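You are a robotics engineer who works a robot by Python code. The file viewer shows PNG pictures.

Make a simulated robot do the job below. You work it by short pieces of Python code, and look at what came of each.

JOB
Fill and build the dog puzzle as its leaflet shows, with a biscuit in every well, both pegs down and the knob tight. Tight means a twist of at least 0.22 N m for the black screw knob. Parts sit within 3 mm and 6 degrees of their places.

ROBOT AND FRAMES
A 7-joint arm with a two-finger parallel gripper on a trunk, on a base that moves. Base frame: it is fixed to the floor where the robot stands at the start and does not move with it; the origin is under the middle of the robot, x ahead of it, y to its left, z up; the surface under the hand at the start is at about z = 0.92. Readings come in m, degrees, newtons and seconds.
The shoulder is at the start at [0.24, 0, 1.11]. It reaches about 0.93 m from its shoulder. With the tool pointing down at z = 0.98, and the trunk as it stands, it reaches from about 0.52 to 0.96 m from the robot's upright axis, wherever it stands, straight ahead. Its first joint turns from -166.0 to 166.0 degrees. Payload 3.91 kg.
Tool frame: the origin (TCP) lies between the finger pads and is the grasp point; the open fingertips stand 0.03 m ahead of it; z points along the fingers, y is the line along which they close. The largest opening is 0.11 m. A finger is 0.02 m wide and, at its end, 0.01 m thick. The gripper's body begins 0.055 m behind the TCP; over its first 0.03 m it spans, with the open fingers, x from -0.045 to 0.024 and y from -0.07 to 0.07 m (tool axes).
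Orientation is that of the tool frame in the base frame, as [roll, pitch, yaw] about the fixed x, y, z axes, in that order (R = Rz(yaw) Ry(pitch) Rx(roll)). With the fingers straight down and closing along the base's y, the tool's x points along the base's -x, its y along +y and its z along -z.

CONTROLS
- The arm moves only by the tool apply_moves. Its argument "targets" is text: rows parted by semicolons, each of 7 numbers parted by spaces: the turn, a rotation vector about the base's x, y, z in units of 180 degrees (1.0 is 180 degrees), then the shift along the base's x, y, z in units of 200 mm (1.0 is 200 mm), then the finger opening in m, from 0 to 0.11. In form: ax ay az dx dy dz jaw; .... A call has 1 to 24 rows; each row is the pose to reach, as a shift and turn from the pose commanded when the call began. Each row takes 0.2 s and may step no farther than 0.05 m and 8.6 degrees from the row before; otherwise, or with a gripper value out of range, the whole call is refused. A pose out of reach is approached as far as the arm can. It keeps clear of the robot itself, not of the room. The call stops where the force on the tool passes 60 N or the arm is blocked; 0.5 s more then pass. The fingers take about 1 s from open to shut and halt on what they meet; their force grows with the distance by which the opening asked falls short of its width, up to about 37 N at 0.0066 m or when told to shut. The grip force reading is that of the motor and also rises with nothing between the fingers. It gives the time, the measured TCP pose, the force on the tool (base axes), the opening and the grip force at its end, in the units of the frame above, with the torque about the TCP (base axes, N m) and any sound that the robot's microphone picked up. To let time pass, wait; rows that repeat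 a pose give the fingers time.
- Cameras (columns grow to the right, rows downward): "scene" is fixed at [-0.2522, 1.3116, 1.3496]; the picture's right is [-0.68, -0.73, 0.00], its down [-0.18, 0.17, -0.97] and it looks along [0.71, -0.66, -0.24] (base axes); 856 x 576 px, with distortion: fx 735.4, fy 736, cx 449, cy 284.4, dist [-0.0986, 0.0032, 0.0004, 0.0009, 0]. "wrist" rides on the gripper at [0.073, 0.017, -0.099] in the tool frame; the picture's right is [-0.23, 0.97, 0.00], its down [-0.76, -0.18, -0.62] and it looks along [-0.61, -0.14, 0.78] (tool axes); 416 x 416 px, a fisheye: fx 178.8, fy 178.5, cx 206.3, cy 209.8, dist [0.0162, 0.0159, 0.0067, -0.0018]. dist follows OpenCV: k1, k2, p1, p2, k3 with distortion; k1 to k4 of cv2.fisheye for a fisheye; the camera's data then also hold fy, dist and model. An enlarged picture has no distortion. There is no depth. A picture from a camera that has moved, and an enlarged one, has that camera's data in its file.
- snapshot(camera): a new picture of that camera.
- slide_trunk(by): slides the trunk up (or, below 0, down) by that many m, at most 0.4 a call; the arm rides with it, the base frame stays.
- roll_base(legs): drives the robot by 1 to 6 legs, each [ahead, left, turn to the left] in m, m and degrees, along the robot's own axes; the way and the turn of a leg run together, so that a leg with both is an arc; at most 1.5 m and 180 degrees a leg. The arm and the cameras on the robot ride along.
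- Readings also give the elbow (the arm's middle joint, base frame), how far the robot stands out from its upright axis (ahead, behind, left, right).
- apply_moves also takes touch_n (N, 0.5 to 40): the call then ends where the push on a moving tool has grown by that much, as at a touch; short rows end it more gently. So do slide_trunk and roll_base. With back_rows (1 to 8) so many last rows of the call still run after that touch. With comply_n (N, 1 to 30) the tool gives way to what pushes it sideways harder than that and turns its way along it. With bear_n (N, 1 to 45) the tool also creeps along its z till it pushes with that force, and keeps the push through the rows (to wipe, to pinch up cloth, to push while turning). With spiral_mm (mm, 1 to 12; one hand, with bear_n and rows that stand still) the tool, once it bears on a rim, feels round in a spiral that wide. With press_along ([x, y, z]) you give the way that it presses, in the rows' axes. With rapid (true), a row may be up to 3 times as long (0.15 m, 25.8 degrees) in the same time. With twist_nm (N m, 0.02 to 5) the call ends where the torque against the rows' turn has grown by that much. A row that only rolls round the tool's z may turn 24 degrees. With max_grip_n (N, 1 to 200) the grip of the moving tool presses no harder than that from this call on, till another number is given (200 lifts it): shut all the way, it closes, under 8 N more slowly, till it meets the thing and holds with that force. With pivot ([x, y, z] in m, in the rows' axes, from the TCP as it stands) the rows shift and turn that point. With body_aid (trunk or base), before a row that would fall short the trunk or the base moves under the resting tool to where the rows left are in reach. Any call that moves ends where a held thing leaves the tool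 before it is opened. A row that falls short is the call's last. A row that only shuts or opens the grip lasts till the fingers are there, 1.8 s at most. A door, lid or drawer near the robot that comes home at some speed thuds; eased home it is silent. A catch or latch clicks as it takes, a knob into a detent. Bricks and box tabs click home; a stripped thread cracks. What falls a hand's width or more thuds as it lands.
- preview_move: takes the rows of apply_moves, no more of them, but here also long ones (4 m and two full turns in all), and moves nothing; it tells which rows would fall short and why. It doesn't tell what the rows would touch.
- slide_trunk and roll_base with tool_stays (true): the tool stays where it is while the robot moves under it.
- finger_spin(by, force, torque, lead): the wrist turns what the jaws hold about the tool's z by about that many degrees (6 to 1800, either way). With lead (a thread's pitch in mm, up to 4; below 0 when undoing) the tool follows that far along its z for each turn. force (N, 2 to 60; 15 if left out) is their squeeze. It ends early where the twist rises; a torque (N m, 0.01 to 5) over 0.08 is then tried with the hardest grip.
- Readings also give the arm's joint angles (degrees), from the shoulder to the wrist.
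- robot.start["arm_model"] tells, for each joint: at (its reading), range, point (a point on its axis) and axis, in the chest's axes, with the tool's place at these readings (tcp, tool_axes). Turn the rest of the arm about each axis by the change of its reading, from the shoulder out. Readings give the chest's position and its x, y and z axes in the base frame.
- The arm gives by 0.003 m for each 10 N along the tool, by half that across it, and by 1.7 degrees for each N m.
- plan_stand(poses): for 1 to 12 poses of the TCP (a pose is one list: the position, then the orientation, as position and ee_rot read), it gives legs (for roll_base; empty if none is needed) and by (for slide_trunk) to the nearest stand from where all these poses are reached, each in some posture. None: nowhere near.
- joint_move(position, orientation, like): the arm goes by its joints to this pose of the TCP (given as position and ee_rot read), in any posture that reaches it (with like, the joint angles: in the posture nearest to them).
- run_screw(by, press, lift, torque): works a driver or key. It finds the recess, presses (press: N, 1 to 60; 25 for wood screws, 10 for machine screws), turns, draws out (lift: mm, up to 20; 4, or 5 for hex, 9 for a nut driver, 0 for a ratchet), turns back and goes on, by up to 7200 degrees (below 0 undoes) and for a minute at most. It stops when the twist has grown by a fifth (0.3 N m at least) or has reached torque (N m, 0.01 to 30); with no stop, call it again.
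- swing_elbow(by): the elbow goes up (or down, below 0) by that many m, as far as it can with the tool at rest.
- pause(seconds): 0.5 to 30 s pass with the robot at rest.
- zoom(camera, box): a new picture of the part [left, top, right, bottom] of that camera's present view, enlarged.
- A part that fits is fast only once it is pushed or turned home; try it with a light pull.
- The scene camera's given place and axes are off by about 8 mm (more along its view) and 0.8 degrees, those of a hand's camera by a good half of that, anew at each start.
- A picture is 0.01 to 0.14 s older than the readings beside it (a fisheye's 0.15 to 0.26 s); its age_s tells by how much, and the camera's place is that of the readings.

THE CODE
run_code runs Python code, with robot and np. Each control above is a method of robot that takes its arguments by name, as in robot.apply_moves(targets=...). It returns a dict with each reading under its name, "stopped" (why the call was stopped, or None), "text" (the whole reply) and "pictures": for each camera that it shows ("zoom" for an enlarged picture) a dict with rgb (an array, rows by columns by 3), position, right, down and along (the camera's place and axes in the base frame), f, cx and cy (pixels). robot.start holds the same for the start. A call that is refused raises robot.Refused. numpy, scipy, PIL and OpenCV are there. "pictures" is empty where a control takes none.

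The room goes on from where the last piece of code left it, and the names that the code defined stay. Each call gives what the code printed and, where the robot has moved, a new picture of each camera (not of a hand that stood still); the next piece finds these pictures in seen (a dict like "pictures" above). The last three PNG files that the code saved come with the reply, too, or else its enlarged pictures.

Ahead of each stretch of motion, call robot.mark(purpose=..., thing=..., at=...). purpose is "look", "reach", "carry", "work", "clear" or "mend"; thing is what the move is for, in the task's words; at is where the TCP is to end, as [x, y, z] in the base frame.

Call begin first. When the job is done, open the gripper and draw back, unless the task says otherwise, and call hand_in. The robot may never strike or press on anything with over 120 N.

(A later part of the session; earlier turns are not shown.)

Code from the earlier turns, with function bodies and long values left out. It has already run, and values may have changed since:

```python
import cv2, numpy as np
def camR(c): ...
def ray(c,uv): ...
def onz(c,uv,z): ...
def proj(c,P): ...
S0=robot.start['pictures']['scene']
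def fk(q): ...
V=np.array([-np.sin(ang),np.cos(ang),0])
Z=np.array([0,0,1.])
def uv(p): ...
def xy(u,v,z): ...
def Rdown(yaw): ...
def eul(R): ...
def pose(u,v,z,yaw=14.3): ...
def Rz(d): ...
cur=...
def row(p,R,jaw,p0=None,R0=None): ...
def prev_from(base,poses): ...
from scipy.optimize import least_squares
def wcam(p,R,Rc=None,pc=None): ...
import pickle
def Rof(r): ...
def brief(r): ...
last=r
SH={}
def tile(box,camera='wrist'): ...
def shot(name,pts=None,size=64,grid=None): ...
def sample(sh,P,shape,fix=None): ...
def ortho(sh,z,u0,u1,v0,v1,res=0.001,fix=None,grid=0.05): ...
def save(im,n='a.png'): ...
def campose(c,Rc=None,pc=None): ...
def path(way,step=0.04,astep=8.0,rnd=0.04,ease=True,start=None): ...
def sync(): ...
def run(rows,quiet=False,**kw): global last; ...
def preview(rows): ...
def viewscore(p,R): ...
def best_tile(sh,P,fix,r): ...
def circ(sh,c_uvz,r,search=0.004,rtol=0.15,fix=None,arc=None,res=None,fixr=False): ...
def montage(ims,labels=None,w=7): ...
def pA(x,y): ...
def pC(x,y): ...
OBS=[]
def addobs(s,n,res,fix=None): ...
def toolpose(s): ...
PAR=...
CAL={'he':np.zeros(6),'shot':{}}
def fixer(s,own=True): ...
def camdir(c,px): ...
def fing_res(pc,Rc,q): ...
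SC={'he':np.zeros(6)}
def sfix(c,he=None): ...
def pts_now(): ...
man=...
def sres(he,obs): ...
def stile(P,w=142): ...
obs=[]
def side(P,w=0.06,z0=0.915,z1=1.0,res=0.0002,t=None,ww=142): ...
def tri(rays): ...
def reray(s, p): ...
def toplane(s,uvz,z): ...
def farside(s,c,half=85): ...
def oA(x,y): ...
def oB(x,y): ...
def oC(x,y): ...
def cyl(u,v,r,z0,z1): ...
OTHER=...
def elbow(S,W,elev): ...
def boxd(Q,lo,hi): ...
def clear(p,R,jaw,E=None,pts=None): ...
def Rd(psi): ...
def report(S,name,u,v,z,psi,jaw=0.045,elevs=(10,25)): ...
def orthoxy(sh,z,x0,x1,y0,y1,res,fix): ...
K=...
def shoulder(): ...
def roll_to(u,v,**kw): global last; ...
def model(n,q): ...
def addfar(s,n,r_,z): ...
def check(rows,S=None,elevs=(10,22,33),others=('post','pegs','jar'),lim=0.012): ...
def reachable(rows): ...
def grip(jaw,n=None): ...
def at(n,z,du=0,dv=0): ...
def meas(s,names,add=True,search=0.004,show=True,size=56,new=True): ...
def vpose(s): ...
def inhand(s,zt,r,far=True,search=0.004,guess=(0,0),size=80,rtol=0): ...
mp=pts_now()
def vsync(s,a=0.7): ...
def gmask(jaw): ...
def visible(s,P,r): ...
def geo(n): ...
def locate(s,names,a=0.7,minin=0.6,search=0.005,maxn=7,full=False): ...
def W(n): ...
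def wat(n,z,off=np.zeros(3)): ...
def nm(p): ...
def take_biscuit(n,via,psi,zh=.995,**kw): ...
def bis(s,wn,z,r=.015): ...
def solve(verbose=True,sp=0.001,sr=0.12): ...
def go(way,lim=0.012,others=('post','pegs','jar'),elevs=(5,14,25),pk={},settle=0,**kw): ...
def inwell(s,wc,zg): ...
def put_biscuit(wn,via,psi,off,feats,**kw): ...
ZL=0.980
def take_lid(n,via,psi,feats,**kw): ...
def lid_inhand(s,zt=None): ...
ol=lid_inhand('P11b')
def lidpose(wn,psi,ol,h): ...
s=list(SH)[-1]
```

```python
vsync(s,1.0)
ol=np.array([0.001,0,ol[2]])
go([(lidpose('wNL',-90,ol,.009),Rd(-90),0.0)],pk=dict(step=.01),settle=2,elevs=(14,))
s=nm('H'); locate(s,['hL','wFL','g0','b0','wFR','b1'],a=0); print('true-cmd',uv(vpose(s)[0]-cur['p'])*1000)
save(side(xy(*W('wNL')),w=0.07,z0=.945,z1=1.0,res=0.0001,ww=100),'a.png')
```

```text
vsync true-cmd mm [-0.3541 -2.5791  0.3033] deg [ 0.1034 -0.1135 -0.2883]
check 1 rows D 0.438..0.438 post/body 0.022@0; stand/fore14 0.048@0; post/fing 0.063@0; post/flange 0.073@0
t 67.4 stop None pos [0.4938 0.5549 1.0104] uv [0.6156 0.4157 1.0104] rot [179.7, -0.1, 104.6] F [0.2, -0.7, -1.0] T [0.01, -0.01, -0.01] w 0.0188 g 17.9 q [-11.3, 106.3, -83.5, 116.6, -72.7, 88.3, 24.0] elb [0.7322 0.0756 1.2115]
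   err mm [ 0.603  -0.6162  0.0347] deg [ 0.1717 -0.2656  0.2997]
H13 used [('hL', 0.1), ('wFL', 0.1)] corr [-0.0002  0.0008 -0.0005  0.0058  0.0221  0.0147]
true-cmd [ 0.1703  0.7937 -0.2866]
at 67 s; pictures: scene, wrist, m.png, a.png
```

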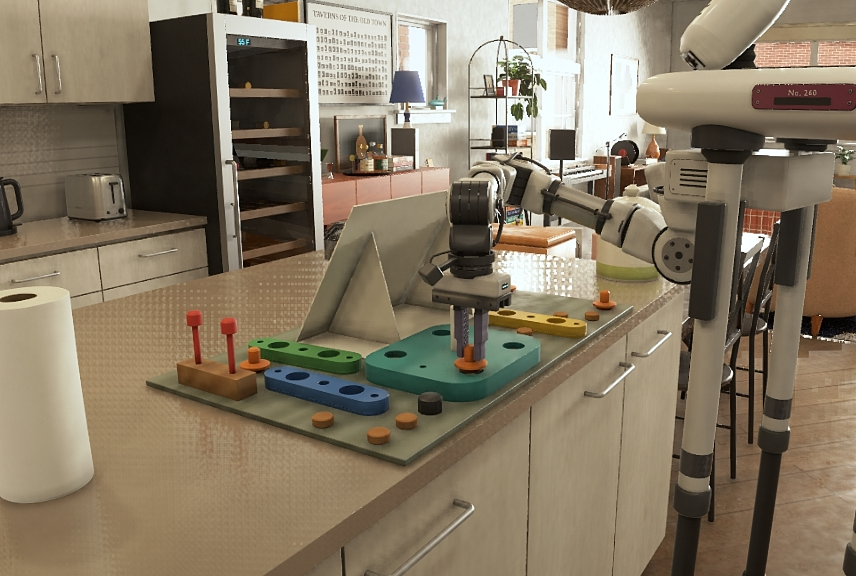

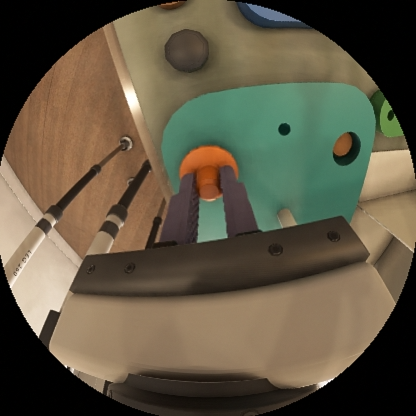

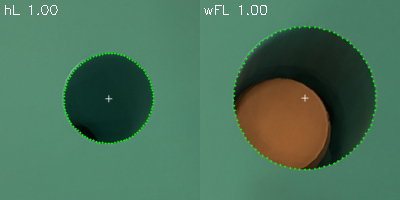

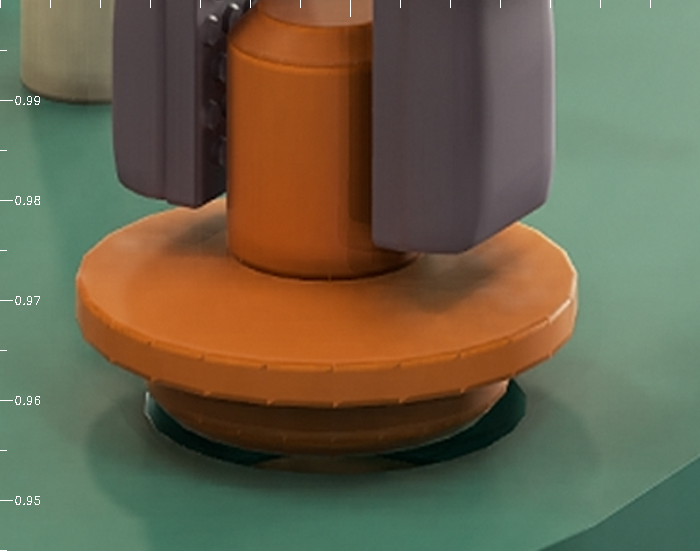

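```python
vsync(s,0.7)
def lower(target,n=4.0,step=0.005,**kw):
    """straight, slow, ends at a touch"""
    rows=path([(target,cur['R'],cur['jaw'])],step=step,ease=False)
    r=run(rows,touch_n=n,**kw)
    if r['stopped']: cur['p']=cur['p'].copy(); cur['p'][2]=r['position'][2]
    return r
r=lower(lidpose('wNL',-90,ol,-.003))
print('h',r['position'][2]-lidpose('wNL',-90,ol,0)[2])
save(side(xy(*W('wNL')),w=0.07,z0=.945,z1=1.0,res=0.0001,ww=100),'a.png')
```

```text
vsync true-cmd mm [ 0.1703  0.7937 -0.2866] deg [ 0.1113 -0.1154  0.2797]
t 68.5 stop stopped in row 3: the force on the tool changed by as much as was asked; the commanded pose now lies on the row's line, as far along as the tool got pos [0.4921 0.5552 1.0071] uv [0.614  0.4164 1.0071] rot [179.8, 0.1, 104.3] F [-0.4, -1.8, -0.1] T [-0.05, -0.04, 0.03] w 0.0188 g 17.7 q [-11.5, 106.2, -83.9, 116.7, -72.9, 88.2, 24.2] elb [0.7327 0.0759 1.2135]
   err mm [-1.097  -0.3162  8.7347] deg [-0.1426 -0.1595 -0.1958]
STOPPED: time: 68.5
position: [0.4921, 0.5552, 1.0071]
ee_rot: [179.8, 0.1, 104.3]
ft_force: [-0.4, -1.8, -0.1]
wrist_torque: [-0.05, -0.04, 0.03]
grip_width: 0.0188
grasp_force: 17.7
joint angles: [-11.5, 106.2, -83.9, 116.7, -72.9, 88.2, 24.2]
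elbow: [0.6913, 0.2545, 1.2135]
joints allow a turn about the tool's z of: [150.0, -200.0]
trunk travel left (down, up): [-0.625, 0.057]
robot x, y, heading: [0.1194, 0.1497, -0.1]
stands out: [0.646, 0.34, 0.506, 0.34]
chest position: [0.2604, 0.1519, 1.1095]
chest axes: [[1.0, -0.0015, 0.0], [0.0015, 1.0, 0.0001], [0.0, -0.0001, 1.0]]
stopped in row 3: the force on the tool changed by as much as was asked; the commanded pose now lies on the row's line, as far along as the tool got
h 0.00573474358282966
at 68 s; pictures: scene, wrist, a.png
```

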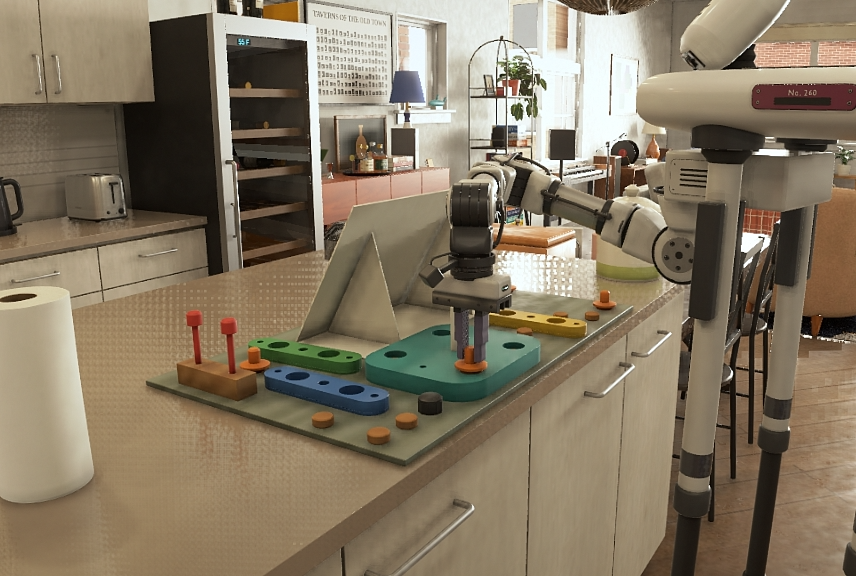

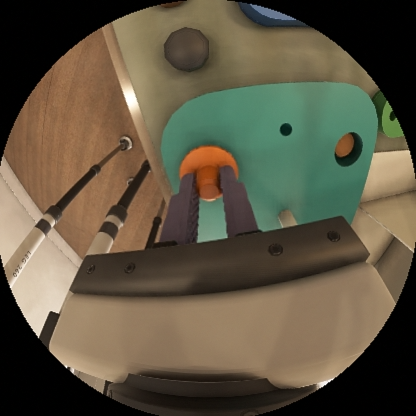

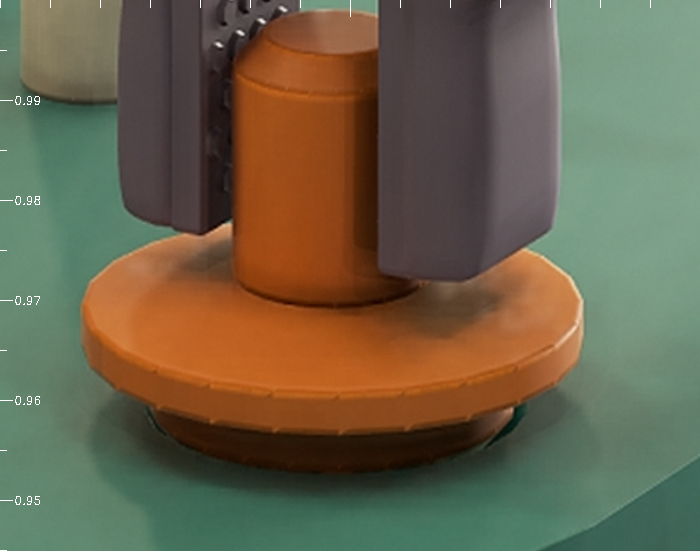

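```python
s=nm('H'); locate(s,['hL','wFL','g0','b0','wFR','b1'],a=0); p,R=vpose(s); print('true-cmd',uv(p-cur['p'])*1000)
o_=lid_inhand(s,ol[2]); print('lid centre - well',(uv(p+R@o_)-W('wNL'))*1000)
def scene_cal(names):
    mp=pts_now(); obs=[]
    for n in names:
        t=stile(mp(n)); res=circ({'w':S0,'tiles':[t]},uv(mp(n)),0.0188,search=0.004,rtol=0.02,fix=sfix)
        if res and res['inl']>.75: obs.append((n,t,proj(sfix(t),xy(*res['c']))[0],0.0001))
    return obs
SOBS=obs+[m+(0.0005,) for m in man]
def scene_fit():
    global mp
    mp=pts_now(); s=least_squares(sres,SC['he'],args=(SOBS,)); SC['he']=s.x; print('scene',s.x,s.cost)
scene_fit()
t=stile(xy(*W('wNL')),100); sc_={'w':S0,'tiles':[t]}
save(side(xy(*W('wNL')),w=0.07,z0=.945,z1=1.0,res=0.0001,t=t),'a.png')
```

```text
H14 used [('hL', 0.3), ('wFL', 0.4)] corr [ 0.      0.0009 -0.0003  0.0086  0.0197  0.0709]
true-cmd [-0.2977  0.8333  0.2031]
lid in hand mm disc [ 1.2669 -0.0103 41.546 ] 1.00 knob top [ 0.4327 -0.3019 10.5473] r 0.0071 0.63
lid centre - well [-0.2075  1.0609  5.938 ]
scene [-0.0059  0.0027 -0.0025 -0.2351 -0.7889 -0.6265] 4.627725709064245
at 68 s; pictures: m.png, h.png, a.png
```

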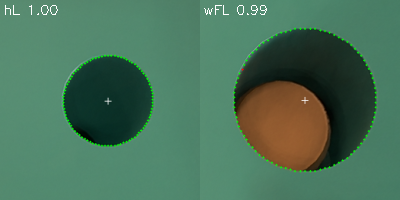

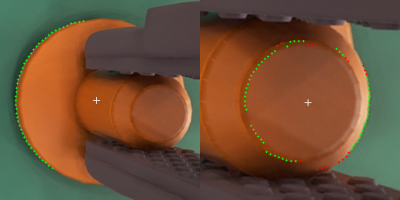

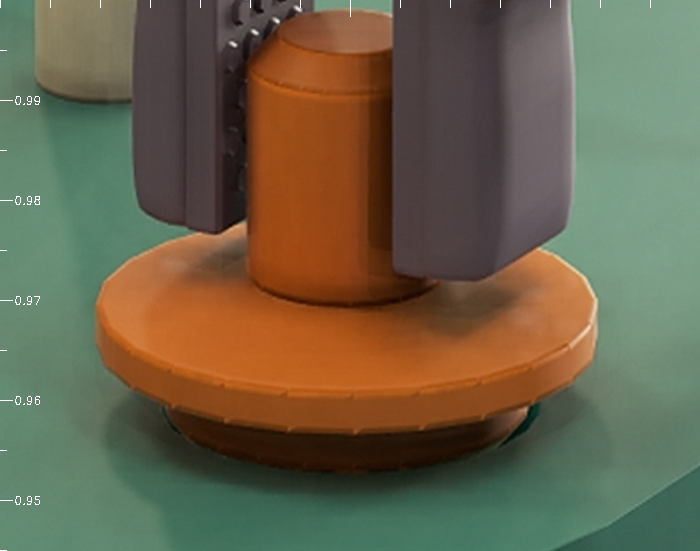

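```python
cur['p']=p.copy(); ol=np.array([0.00125,0,ol[2]])
tgt=lidpose('wNL',-90,ol,-.003)-0.0003*V
rows=[(np.r_[tgt[:2],cur['p'][2]],cur['R'],0.0)]+path([(tgt,cur['R'],0.0)],step=.004,ease=False,start=(np.r_[tgt[:2],cur['p'][2]],cur['R'],0.0))
r=run(rows,touch_n=6)
if r['stopped']: cur['p'][2]=r['position'][2]
print('h',r['position'][2]-lidpose('wNL',-90,ol,0)[2])
save(side(xy(*W('wNL')),w=0.07,z0=.945,z1=1.0,res=0.0001,ww=100),'a.png')
```

```text
t 70.0 stop stopped in row 4: the force on the tool changed by as much as was asked; the commanded pose now lies on the row's line, as far along as the tool got pos [0.4946 0.556  1.0018] uv [0.6166 0.4166 1.0018] rot [179.8, -0.2, 104.5] F [-0.4, -0.1, 1.0] T [-0.01, 0.03, 0.0] w 0.0188 g 17.5 q [-11.3, 105.8, -84.5, 117.2, -73.7, 87.6, 24.2] elb [0.7361 0.0748 1.2103]
   err mm [1.2672 1.0168 3.4347] deg [ 0.1481 -0.0847  0.0039]
STOPPED: time: 70.0
position: [0.4946, 0.556, 1.0018]
ee_rot: [179.8, -0.2, 104.5]
ft_force: [-0.4, -0.1, 1.0]
wrist_torque: [-0.01, 0.03, 0.0]
grip_width: 0.0188
grasp_force: 17.5
joint angles: [-11.3, 105.8, -84.5, 117.2, -73.7, 87.6, 24.2]
elbow: [0.6948, 0.2543, 1.2103]
joints allow a turn about the tool's z of: [150.0, -200.0]
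trunk travel left (down, up): [-0.625, 0.057]
robot x, y, heading: [0.1194, 0.1497, -0.1]
stands out: [0.647, 0.34, 0.505, 0.34]
chest position: [0.2604, 0.152, 1.1095]
chest axes: [[1.0, -0.0015, 0.0], [0.0015, 1.0, 0.0], [0.0, 0.0, 1.0]]
stopped in row 4: the force on the tool changed by as much as was asked; the commanded pose now lies on the row's line, as far along as the tool got
h 0.0004347435828295776
at 70 s; pictures: scene, wrist, a.png
```

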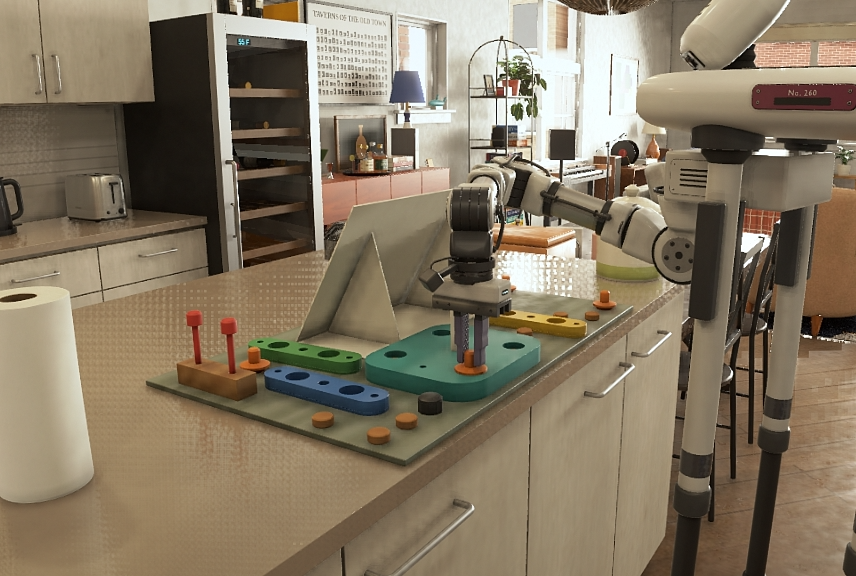

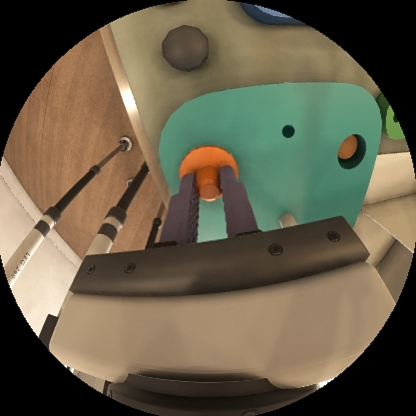

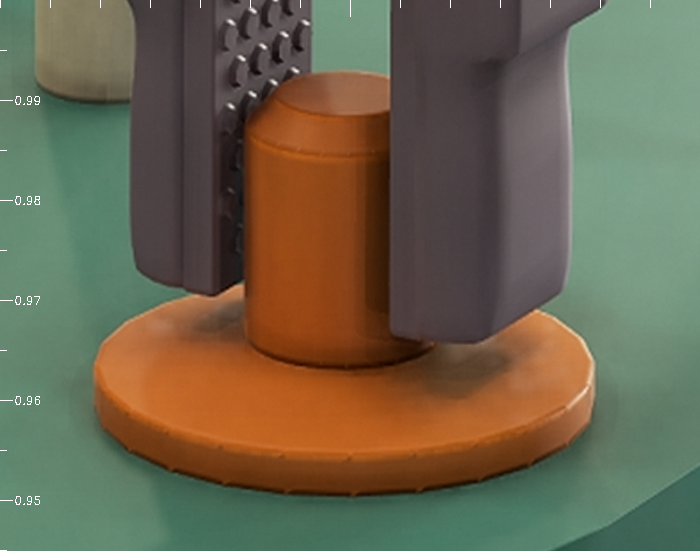

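```python
robot.mark(purpose='clear',thing='lid',at=list(cur['p']+.05*Z))
grip(.04)
s=nm('Q'); locate(s,['hL','wFL'],a=0.7)
sl=take_lid('l2',[(cur['p']+.06*Z,None,None),(xy(.625,.25,1.07),None,None),(xy(.74,-.11,1.06),Rd(-75),None)],-70,['k2','k3','l1','y4','y3'],elevs=(8,14,25))
locate(sl,['k2','k3','l1','y4','y3'],a=0.3); ol=lid_inhand(sl)
robot.mark(purpose='carry',thing='lid',at=list(lidpose('wFR',-70,ol,0)))
go([(at('l2',1.04),None,None),(xy(.75,-.1,1.05),None,None),(lidpose('wFR',-70,ol,.05),None,None),(lidpose('wFR',-70,ol,.012),Rd(-70),0.0)],pk=dict(rnd=.05,step=.047),settle=2,elevs=(8,14,25))
s=nm('H'); locate(s,['hR','wNR','wFL','hL'],a=0); p,R=vpose(s); print('true-cmd',uv(p-cur['p'])*1000); ol=lid_inhand(s,ol[2]); print('lid centre - well',(uv(p+R@ol)-W('wFR'))*1000)
```

```text
t 70.7 stop None pos [0.4946 0.556  1.0018] uv [0.6166 0.4166 1.0018] rot [179.8, -0.2, 104.5] F [-0.4, 1.0, -0.1] T [-0.02, -0.02, 0.0] w 0.0398 g 0.0 q [-11.3, 105.8, -84.5, 117.2, -73.7, 87.5, 24.2] elb [0.7361 0.0748 1.2103]
   err mm [1.2672 1.0168 0.    ] deg [ 0.1481 -0.0847  0.0039]
Q15 used [('hL', 0.1), ('wFL', 0.2)] corr [-0.0006  0.0005 -0.0004  0.0012  0.018   0.0341]
vsync true-cmd mm [ 0.2499  1.0081 -0.4247] deg [0.08   0.0055 0.0388]
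check 18 rows D 0.328..0.538 post/fing 0.023@2; post/body 0.033@0; stand/cam 0.035@15; stand/fore8 0.047@1
t 74.8 stop None pos [0.8737 0.056  1.0165] uv [ 0.8605 -0.1615  1.0165] rot [180.0, 0.2, 124.1] F [0.0, -0.8, -0.3] T [0.03, 0.02, -0.03] w 0.0448 g 0.1 q [59.4, 99.9, -82.7, 96.3, -79.5, 96.1, -86.1] elb [ 0.5195 -0.2742  1.1775]
   err mm [-0.1506 -0.1846 -1.5   ] deg [-0.1654 -0.1124 -0.2   ]
L16 used [('l2', 0.2)] corr [-0.     -0.0006  0.0002 -0.0105  0.     -0.0001]
vsync true-cmd mm [-0.3773  0.0762 -0.7277] deg [-0.2162  0.0715 -0.1964]
check 2 rows D 0.528..0.531 stand/cam 0.046@0; stand/wrist 0.082@1; stand/body 0.088@0; stand/fore8 0.089@1
t 75.7 stop None pos [0.8742 0.056  0.9815] uv [ 0.8609 -0.1617  0.9815] rot [179.8, 0.1, 124.3] F [-0.2, -1.2, 0.2] T [0.03, 0.04, -0.01] w 0.0399 g 0.1 q [59.7, 97.3, -85.4, 97.7, -82.2, 93.3, -86.0] elb [ 0.5189 -0.2754  1.1597]
   err mm [ 0.3494 -0.1846  1.5   ] deg [ 0.0301 -0.2216  0.0002]
t 77.3 stop None pos [0.8742 0.0561 0.9815] uv [ 0.861  -0.1616  0.9815] rot [179.9, 0.1, 124.3] F [0.5, -0.4, 0.7] T [0.01, 0.0, 0.01] w 0.0189 g 17.8 q [59.7, 97.3, -85.4, 97.7, -82.2, 93.3, -86.0] elb [ 0.5189 -0.2754  1.1597]
   err mm [ 0.3494 -0.0846  1.5   ] deg [-0.0263 -0.139   0.0001]
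P17 used [] corr [0. 0. 0. 0. 0. 0.]
vsync true-cmd mm [0.6517 0.1696 1.5743] deg [-0.0143 -0.1174  0.0388]
lid in hand mm disc [-0.4239 -0.1252 43.9837] 1.00 knob top [-1.2181 -0.1718 12.9839] r 0.0067 0.80
check 14 rows D 0.396..0.532 stand/body 0.029@11; stand/cam 0.035@1; stand/wrist 0.044@13; stand/fore8 0.051@13
t 80.6 stop None pos [0.6656 0.4568 1.0149] uv [0.7578 0.2782 1.0149] rot [179.7, 0.0, 124.3] F [-0.1, 0.4, 0.3] T [0.0, -0.01, 0.01] w 0.0189 g 17.0 q [15.0, 106.4, -83.1, 115.4, -72.6, 89.0, -23.2] elb [ 0.7046 -0.0803  1.2168]
   err mm [-1.12    0.5141 -0.9017] deg [ 0.1691 -0.2478 -0.    ]
H18 used [('hR', 0.1), ('wNR', 0.1)] corr [ 0.0003 -0.0002  0.0001 -0.0052 -0.0077 -0.0008]
true-cmd [-0.5967  0.3748 -0.4457]
lid in hand mm disc [-0.4629 -0.0718 43.9839] 1.00 knob top [-0.8145 -0.0633 12.9838] r 0.0070 0.81
lid centre - well [-0.3664  0.3667 11.5546]
at 81 s; pictures: scene, wrist, a.png, m.png, h.png
```

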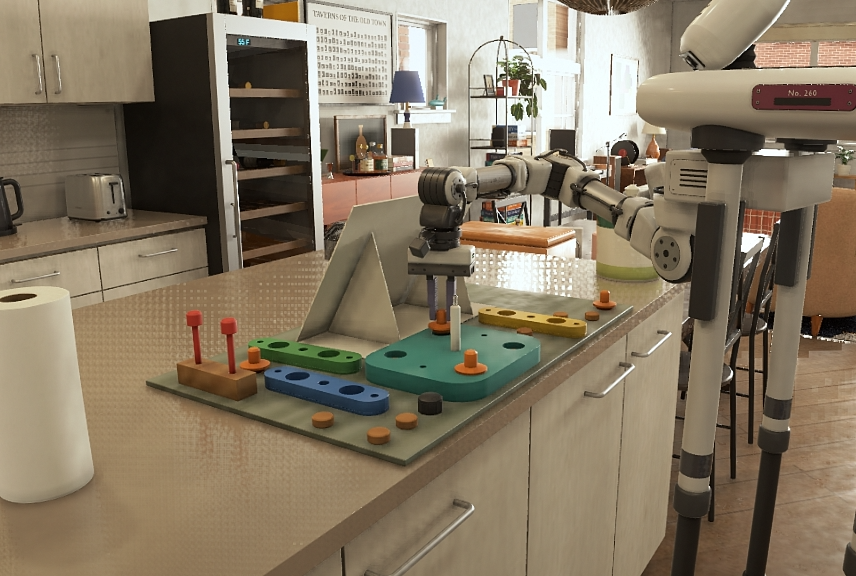

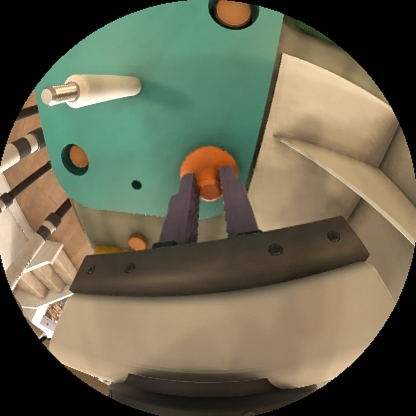

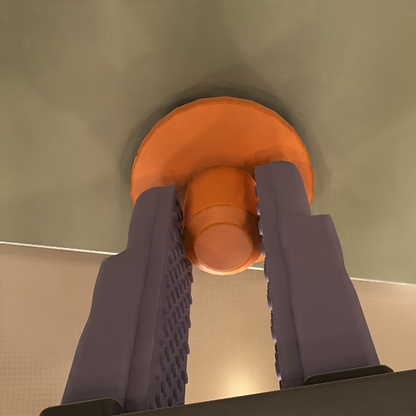

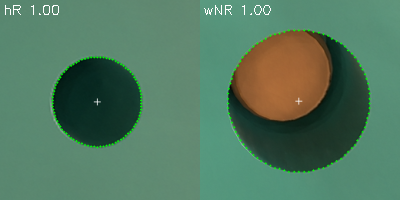

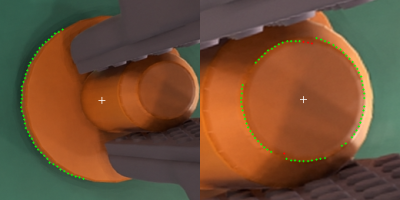

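```python
vsync(s,0.8)
def seat(target,n=7.0,step=.004,**kw):
    rows=path([(target,cur['R'],cur['jaw'])],step=step,ease=False)
    r=robot.apply_moves(targets='; '.join(row(*x) for x in rows),touch_n=n,**kw)
    global last; last=r; cur['p']=np.array(target).copy()
    if r['stopped']: cur['p'][2]=r['position'][2]
    brief(r); ex=[l for l in r['text'].split('\n') if l.split(':')[0] not in ('time','position','ee_rot','ft_force','wrist_torque','grip_width','grasp_force','joint angles','elbow','trunk travel left (down, up)','robot x, y, heading','stands out','chest position','chest axes')]
    print(ex); return r
r=seat(lidpose('wFR',-70,ol,-.004),comply_n=2)
print('h',r['position'][2]-lidpose('wFR',-70,ol,0)[2])
save(side(xy(*W('wFR')),w=0.07,z0=.945,z1=1.0,res=0.0001,ww=100),'a.png')
```

```text
vsync true-cmd mm [-0.5967  0.3748 -0.4457] deg [ 0.0133 -0.2169  0.0449]
t 82.1 stop stopped in row 4: the force on the tool changed by as much as was asked; the commanded pose now lies on the row's line, as far along as the tool got pos [0.665  0.456  1.0026] uv [0.757  0.2776 1.0026] rot [179.8, 0.2, 124.4] F [0.3, -0.3, 0.0] T [0.02, 0.01, 0.0] w 0.0189 g 17.5 q [14.9, 105.6, -84.4, 115.9, -73.8, 88.1, -23.0] elb [ 0.7048 -0.081   1.2102]
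["joints allow a turn about the tool's z of: [200.0, -150.0]", "stopped in row 4: the force on the tool changed by as much as was asked; the commanded pose now lies on the row's line, as far along as the tool got"]
h -0.0012019659833337748
at 82 s; pictures: scene, wrist, a.png
```

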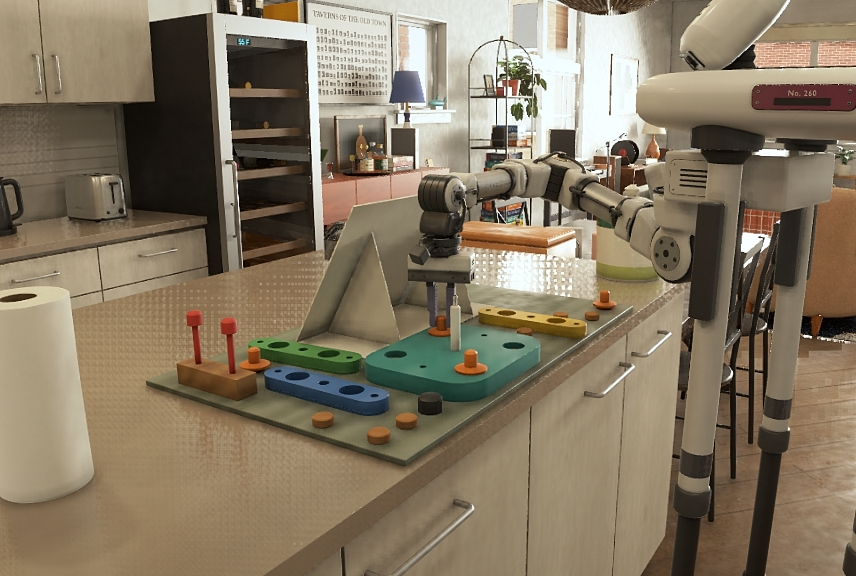

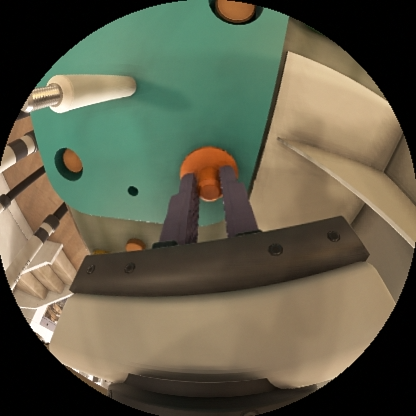

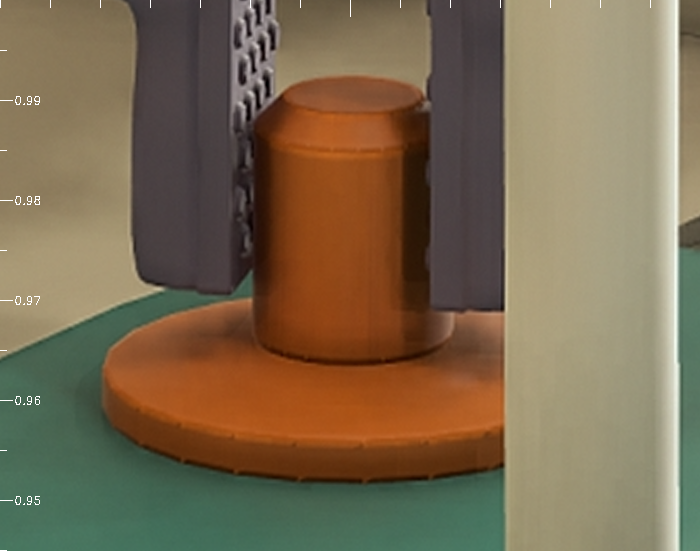

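```python
def release(jaw,thing,feats):
    robot.mark(purpose='clear',thing=thing,at=list(cur['p']+.05*Z)); grip(jaw)
    s=nm('Q'); locate(s,feats,a=0.7); return s
release(.04,'lid',['hR','wNR'])
sl=take_lid('l1',[(cur['p']+.055*Z,None,None),(xy(.69,.0,1.06),None,None)],-80,['k2','k3','y0','y1'],elevs=(8,14,25))
locate(sl,['k2','k3','y0','y1'],a=0.3); ol=lid_inhand(sl)
robot.mark(purpose='carry',thing='lid',at=list(lidpose('wNR',-90,ol,0)))
go([(at('l1',1.04),None,None),(xy(.68,.06,1.05),None,None),(lidpose('wNR',-90,ol,.05),None,None),(lidpose('wNR',-90,ol,.012),Rd(-90),0.0)],pk=dict(rnd=.07,step=.047),settle=2,elevs=(8,14,25))
s=nm('H'); locate(s,['hR','wFL','hL'],a=0); p,R=vpose(s); print('true-cmd',uv(p-cur['p'])*1000); ol=lid_inhand(s,ol[2]); print('lid centre - well',(uv(p+R@ol)-W('wNR'))*1000)
save(side(xy(*W('wNR')),w=0.07,z0=.945,z1=1.0,res=0.0001,ww=100),'a.png')
```

```text
t 82.9 stop None pos [0.6649 0.456  1.0025] uv [0.7569 0.2776 1.0025] rot [179.7, 0.2, 124.4] F [0.1, 0.7, -0.1] T [-0.03, -0.01, 0.0] w 0.0397 g 0.0 q [14.9, 105.6, -84.4, 115.9, -73.8, 88.0, -22.9] elb [ 0.7048 -0.081   1.2102]
   err mm [-1.754  -0.2881 -0.1   ] deg [-0.049  -0.1951  0.0645]
Q19 used [('hR', 0.2), ('wNR', 0.1)] corr [ 0.0009  0.0003 -0.0003  0.0076 -0.0014  0.015 ]
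vsync true-cmd mm [-0.8007  0.2966  0.5392] deg [-0.0557 -0.0605  0.0586]
check 13 rows D 0.314..0.448 stand/body 0.032@1; stand/wrist 0.049@0; stand/fing 0.051@0; stand/flange 0.053@0
t 86.0 stop None pos [0.6207 0.0193 1.0168] uv [ 0.6062 -0.1346  1.0168] rot [-180.0, -0.3, 114.4] F [-0.8, -0.1, -0.7] T [0.01, -0.01, -0.01] w 0.0448 g 0.0 q [98.8, 99.1, -70.9, 139.8, -69.2, 94.9, -71.0] elb [ 0.2803 -0.2775  1.1764]
   err mm [-0.1951  0.0828 -1.2   ] deg [0.2733 0.1237 0.1   ]
L20 used [('l1', 0.9), ('k2', 0.1), ('k3', 0.5)] corr [ 0.0008  0.0004  0.0001  0.0082 -0.0132  0.0469]
vsync true-cmd mm [ 0.563   0.0533 -0.7397] deg [0.3006 0.0434 0.1628]
check 2 rows D 0.302..0.308 stand/body 0.214@0; stand/wrist 0.215@0; stand/fore8 0.222@0; stand/fore14 0.222@0
t 87.1 stop None pos [0.6204 0.0188 0.979 ] uv [ 0.6058 -0.135   0.979 ] rot [179.7, 0.2, 114.4] F [0.2, -0.2, -0.4] T [0.01, -0.01, 0.01] w 0.0401 g 0.2 q [99.3, 96.7, -77.1, 142.3, -75.9, 92.3, -70.4] elb [ 0.2754 -0.2831  1.159 ]
   err mm [-0.4951 -0.4172 -1.    ] deg [-0.0585 -0.3558  0.1005]
t 88.7 stop None pos [0.6204 0.0188 0.9792] uv [ 0.6058 -0.135   0.9792] rot [179.7, 0.3, 114.4] F [0.4, 0.6, -0.3] T [0.03, -0.03, 0.01] w 0.019 g 17.3 q [99.3, 96.7, -77.0, 142.3, -75.9, 92.3, -70.4] elb [ 0.2754 -0.2831  1.159 ]
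   err mm [-0.4951 -0.4172 -0.8   ] deg [-0.1496 -0.397   0.1008]
P21 used [('k3', 0.4)] corr [-0.0013 -0.0004  0.0001 -0.0025  0.0134  0.0322]
vsync true-cmd mm [-1.648  -0.4917 -0.1096] deg [-0.1507 -0.2105  0.1431]
lid in hand mm disc [-0.1762 -0.0542 42.3   ] 0.98 knob top [-1.3211 -0.407  11.302 ] r 0.0071 0.71
check 13 rows D 0.308..0.341 post/body 0.045@12; post/cam 0.065@12; post/fing 0.066@11; stand/fore8 0.069@11
t 91.8 stop None pos [0.5268 0.4224 1.0153] uv [0.6148 0.2792 1.0153] rot [-179.9, 0.3, 104.3] F [-0.2, 0.4, -0.7] T [0.01, -0.01, 0.01] w 0.019 g 17.6 q [13.3, 107.9, -76.3, 135.5, -67.7, 86.8, 19.3] elb [ 0.7024 -0.0721  1.2273]
   err mm [-0.3589  1.5334  1.1819] deg [-0.3154  0.0228 -0.0003]
H22 used [('hR', 0.1)] corr [ 0.0006  0.0001  0.0002  0.0014 -0.0135  0.0042]
true-cmd [0.8522 1.5348 1.7253]
lid in hand mm disc [-0.2064 -0.0137 42.3011] 1.00 knob top [-1.1581 -0.3198 11.3057] r 0.0072 0.62
lid centre - well [ 0.7594  1.2968 13.7261]
at 92 s; pictures: scene, wrist, m.png, h.png, a.png
```

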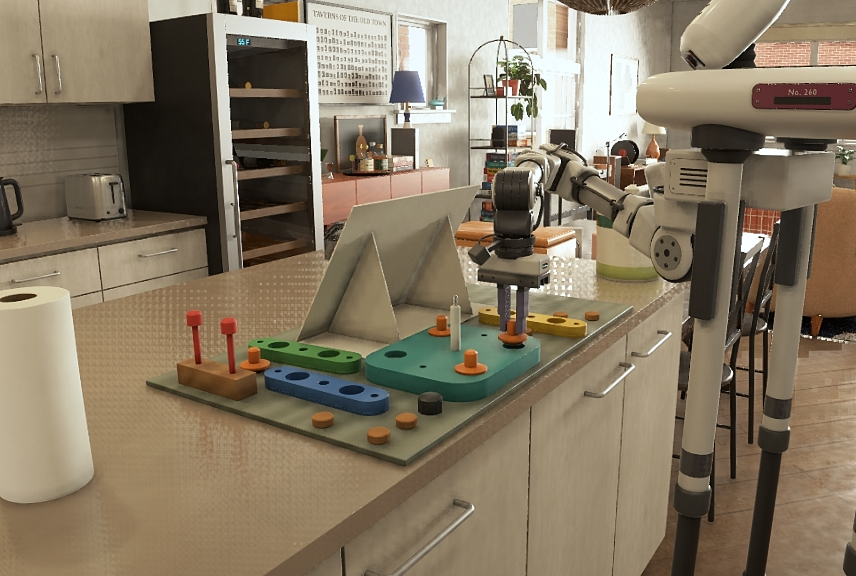

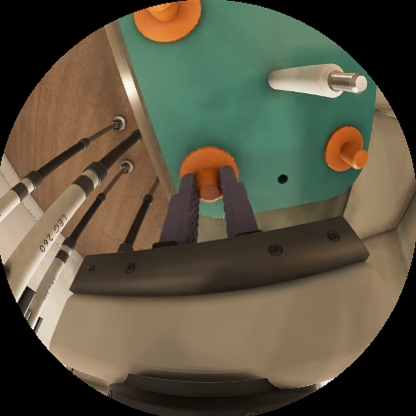

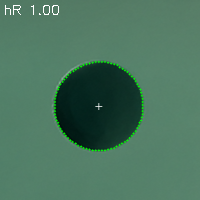

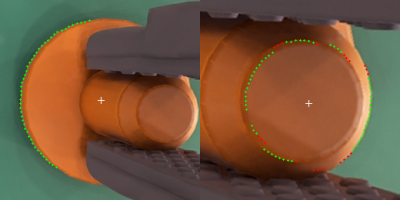

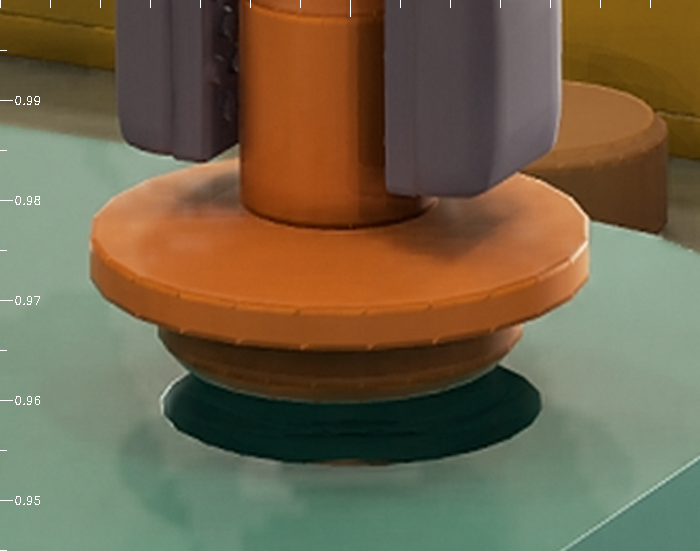

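```python
vsync(s,1.0)
def seat(target,n=7.0,step=.004,first=0.003,**kw):
    """one short row that takes up the sideways correction, then straight down to a touch"""
    p1=np.r_[target[:2],cur['p'][2]-first]; R=kw.pop('R',cur['R'])
    rows=[(p1,R,cur['jaw'])]+path([(target,R,cur['jaw'])],step=step,ease=False,start=(p1,R,cur['jaw']))
    r=robot.apply_moves(targets='; '.join(row(*x) for x in rows),touch_n=n,**kw)
    global last; last=r; cur['p']=np.array(target).copy(); cur['R']=R
    if r['stopped']: cur['p'][2]=r['position'][2]
    brief(r); ex=[l for l in r['text'].split('\n') if l.split(':')[0] not in ('time','position','ee_rot','ft_force','wrist_torque','grip_width','grasp_force','joint angles','elbow','trunk travel left (down, up)','robot x, y, heading','stands out','chest position','chest axes')]
    print(ex); return r
r=seat(lidpose('wNR',-90,ol,-.004),R=Rd(-90))
print('h',r['position'][2]-lidpose('wNR',-90,ol,0)[2])
save(side(xy(*W('wNR')),w=0.07,z0=.945,z1=1.0,res=0.0001,ww=100),'a.png')
```

```text
vsync true-cmd mm [0.8522 1.5348 1.7253] deg [-0.2814  0.1808  0.0311]
t 93.5 stop stopped in row 5: the force on the tool changed by as much as was asked; the commanded pose now lies on the row's line, as far along as the tool got pos [0.527  0.42   1.0019] uv [0.6144 0.2768 1.0019] rot [180.0, -0.3, 104.3] F [0.1, 0.3, 0.0] T [0.0, 0.02, 0.0] w 0.019 g 17.1 q [14.0, 106.9, -78.1, 137.0, -70.1, 85.2, 19.6] elb [ 0.703  -0.0734  1.2214]
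["joints allow a turn about the tool's z of: [160.0, -200.0]", "stopped in row 5: the force on the tool changed by as much as was asked; the commanded pose now lies on the row's line, as far along as the tool got"]
h -0.00021912891228748066
at 93 s; pictures: scene, wrist, a.png
```

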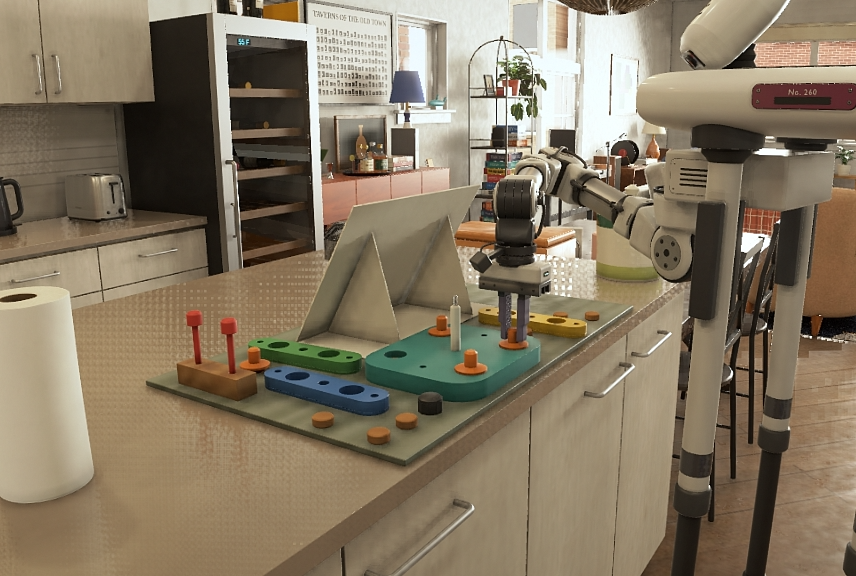

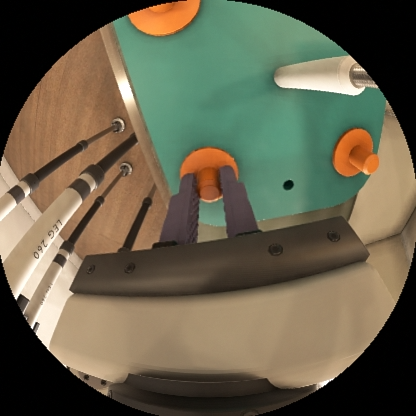

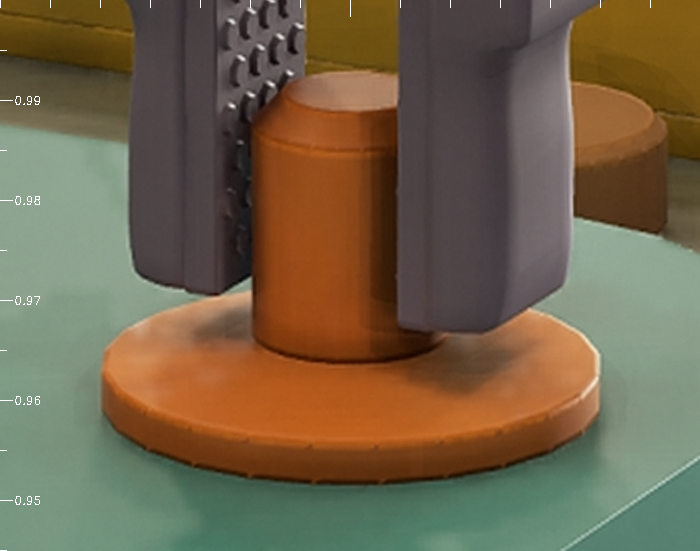

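```python
release(.04,'lid',['hR'])
robot.mark(purpose='reach',thing='lid',at=list(at('l4',ZL)))
go([(cur['p']+.075*Z,None,None),(xy(.70,.42,1.115),Rd(-90),.045)],pk=dict(rnd=.04,step=.047),elevs=(8,14,25),lim=0.008)
keep=dict(cur)
r=roll_to(.335,.595,tool_stays=True)
print('moved mm',uv(cur['p']-keep['p'])*1000)
```

```text
t 94.2 stop None pos [0.527  0.42   1.0019] uv [0.6144 0.2768 1.0019] rot [180.0, -0.3, 104.3] F [0.0, -0.2, 0.3] T [-0.01, -0.01, 0.01] w 0.0399 g 0.2 q [14.0, 106.9, -78.1, 137.0, -70.1, 85.2, 19.6] elb [ 0.703  -0.0734  1.2214]
   err mm [-0.1122 -0.8859  0.    ] deg [ 0.2907  0.0741 -0.    ]
Q23 used [('hR', 0.1)] corr [ 0.0001  0.0005 -0.0002  0.0055  0.0039  0.0091]
vsync true-cmd mm [-0.1085  0.0553  0.3789] deg [0.3549 0.0972 0.0489]
check 7 rows D 0.338..0.522 post/fing 0.012@3; stand/fore8 0.046@4; stand/fore14 0.048@5; post/body 0.050@0
t 96.1 stop None pos [0.5724 0.5769 1.1138] uv [0.6972 0.4176 1.1138] rot [179.7, 0.1, 104.4] F [0.3, -0.3, -0.1] T [0.01, 0.03, -0.01] w 0.0449 g 0.1 q [-9.4, 111.8, -76.9, 99.7, -66.3, 98.6, 8.9] elb [0.7219 0.0608 1.2525]
   err mm [-2.1714 -2.9859 -1.2   ] deg [-0.0225 -0.3154  0.1003]
t 107.4 stop None pos [0.5728 0.5803 1.1137] uv [0.6984 0.4208 1.1137] rot [179.5, 0.0, 104.3] F [-0.3, -0.1, -0.6] T [0.04, -0.01, 0.0] w 0.0449 g 0.0 q [66.2, 93.6, -59.9, 113.7, -73.6, 115.4, -52.2] elb [0.4248 0.2514 1.1501]
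shoulder [0.3362 0.5995 1.1134] [-0.0628, 0.6596, -0.3]
moved mm [-1.6143  0.8388 -1.3   ]
at 107 s; pictures: scene, wrist, m.png
```

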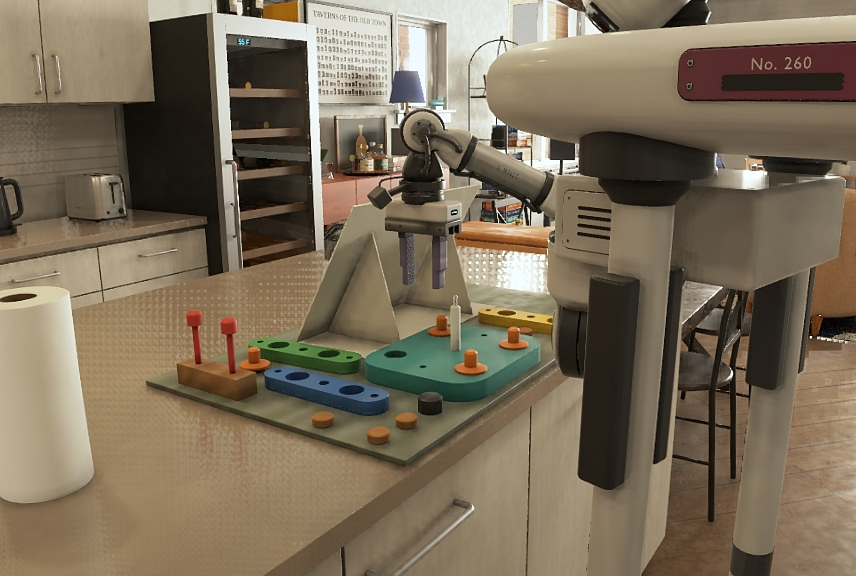

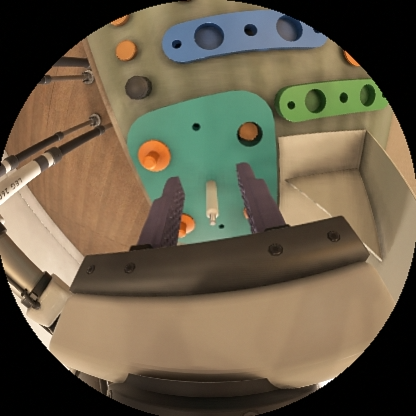

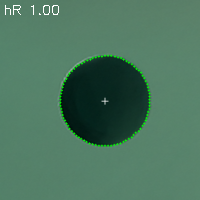

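```python
s='G'; got=locate(s,['hL','hR','wFL','b0','b1','b2','b3','b4','g0','g1','g2','g3','g4','k9','k10'],a=0,maxn=16)
_=solve(); vsync(s,0.8); scene_fit()
pickle.dump((PAR,CAL,OBS,K),open('state.pkl','wb'))
```

```text
G used [('hL', 0.5), ('hR', 0.7), ('wFL', 0.6), ('b0', 0.8), ('b1', 0.3), ('b2', 0.4), ('g0', 1.2), ('g1', 0.5), ('g2', 0.5), ('g3', 0.8), ('k9', 1.0)] corr [-0.0006  0.0015 -0.0006 -0.0749  0.1277 -0.0233]
BA cost 51.0 n 572 he [-0.005  -0.0027  0.0014  0.2423  0.2949  0.0223] base [ 0.6869  0.3467 -0.162 ] zb [0.9599] zbar [0.9517]
sd he [0.0005 0.0003 0.0009 0.0509 0.0635 0.064 ]
base [ 0.6869  0.3467 -0.162 ] +- [0.0003 0.0005 0.0618]
zb [0.9599] +- [0.0009]
ab [0.0719 0.0699] +- [0.0001 0.0001]
d [0.096] +- [0.0001]
e [0.054] +- [0.0001]
yel [0.681  0.0741 0.0031] +- [0.0003 0.0005 0.0768]
blu [ 0.7868  0.561  -0.1886] +- [0.0005 0.0006 0.0957]
grn [0.9245 0.4588 5.0952] +- [0.0004 0.0006 0.0839]
zbar [0.9517] +- [0.0009]
cov [ 1.0451  0.0349 88.9096] +- [0.0005 0.0006 0.0828]
zc [0.9417] +- [0.0009]
fing [0.0097 0.0558] +- [0.0002 0.0004]
zk [0.9411] +- [0.0009]
zl [0.9419] +- [0.0009]
vsync true-cmd mm [ 0.2453  1.0279 -0.2735] deg [-0.0687  0.2065 -0.0908]
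scene [-0.0052  0.0007 -0.0031 -0.2318 -0.8024 -0.6042] 3.3567629678084394
at 107 s; pictures: m.png
```

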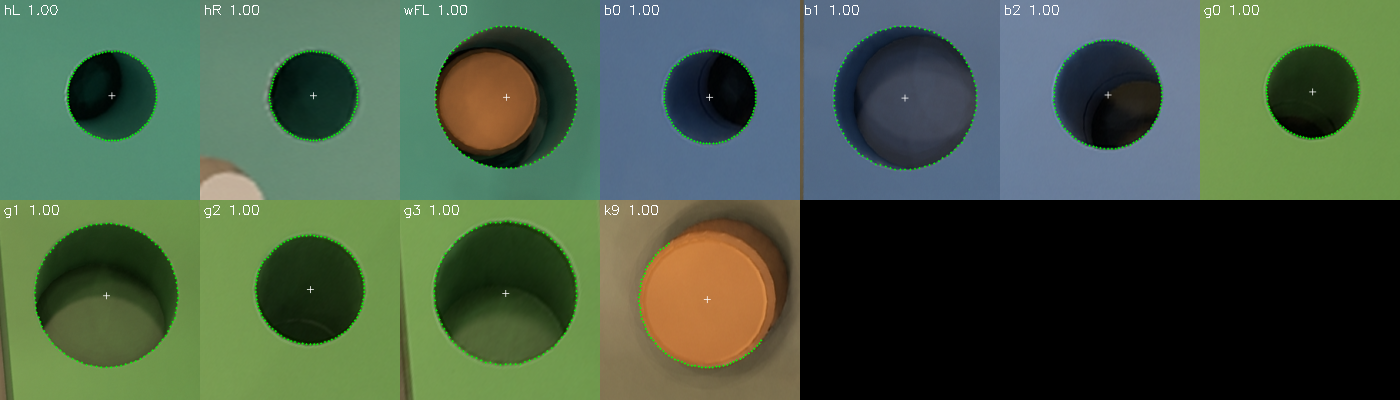

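```python
OTHER['pegs']=np.array(cyl(.914,.626,.012,.965,1.05)+cyl(.995,.626,.012,.965,1.05))
rows=path([(xy(.80,.535,1.10),None,None),(at('l4',1.06),Rd(-90),.045),(at('l4',ZL),Rd(-90),.045)])
check(rows,elevs=(0,5,12)); check(rows,elevs=(0,5,12),others=())
robot.mark(purpose='reach',thing='lid',at=list(at('l4',ZL)))
go([(xy(.79,.535,1.10),None,None),(at('l4',1.06),Rd(-90),.045),(at('l4',1.018),Rd(-90),.045)],pk=dict(rnd=.05,step=.045),settle=2,elevs=(3,12))
s=nm('L'); locate(s,['l4','g4','g3','g2','b4','b3'],a=0.8)
```

```text
check 11 rows D 0.457..0.640 pegs/cam 0.018@10; post/fore0 0.024@10; stand/fore5 0.041@8; stand/fore12 0.042@9
check 11 rows D 0.457..0.640 stand/fore5 0.041@8; stand/fore12 0.042@9; stand/fore0 0.044@8; stand/body 0.047@1
check 10 rows D 0.456..0.641 post/fore3 0.039@9; stand/fore3 0.041@9; stand/fore12 0.043@9; stand/body 0.050@1
t 109.9 stop None pos [0.8001 0.7563 1.0198] uv [0.9621 0.5352 1.0198] rot [-180.0, 0.1, 104.1] F [-0.7, -0.3, 0.5] T [-0.02, 0.03, 0.04] w 0.0449 g 0.1 q [25.3, 100.6, -87.8, 66.9, -81.1, 96.2, -62.2] elb [0.6283 0.4028 1.183 ]
   err mm [ 0.3928 -0.5714  1.8   ] deg [-0.0969 -0.0245 -0.2   ]
L24 used [('l4', 0.7), ('g3', 0.6), ('g2', 0.1), ('b4', 0.1), ('b3', 0.2)] corr [-0.0011  0.0003 -0.0004  0.0328  0.0689  0.0225]
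vsync true-cmd mm [ 0.2073 -0.233   1.7895] deg [-0.0323  0.156  -0.1144]
at 110 s; pictures: scene, wrist, m.png
```

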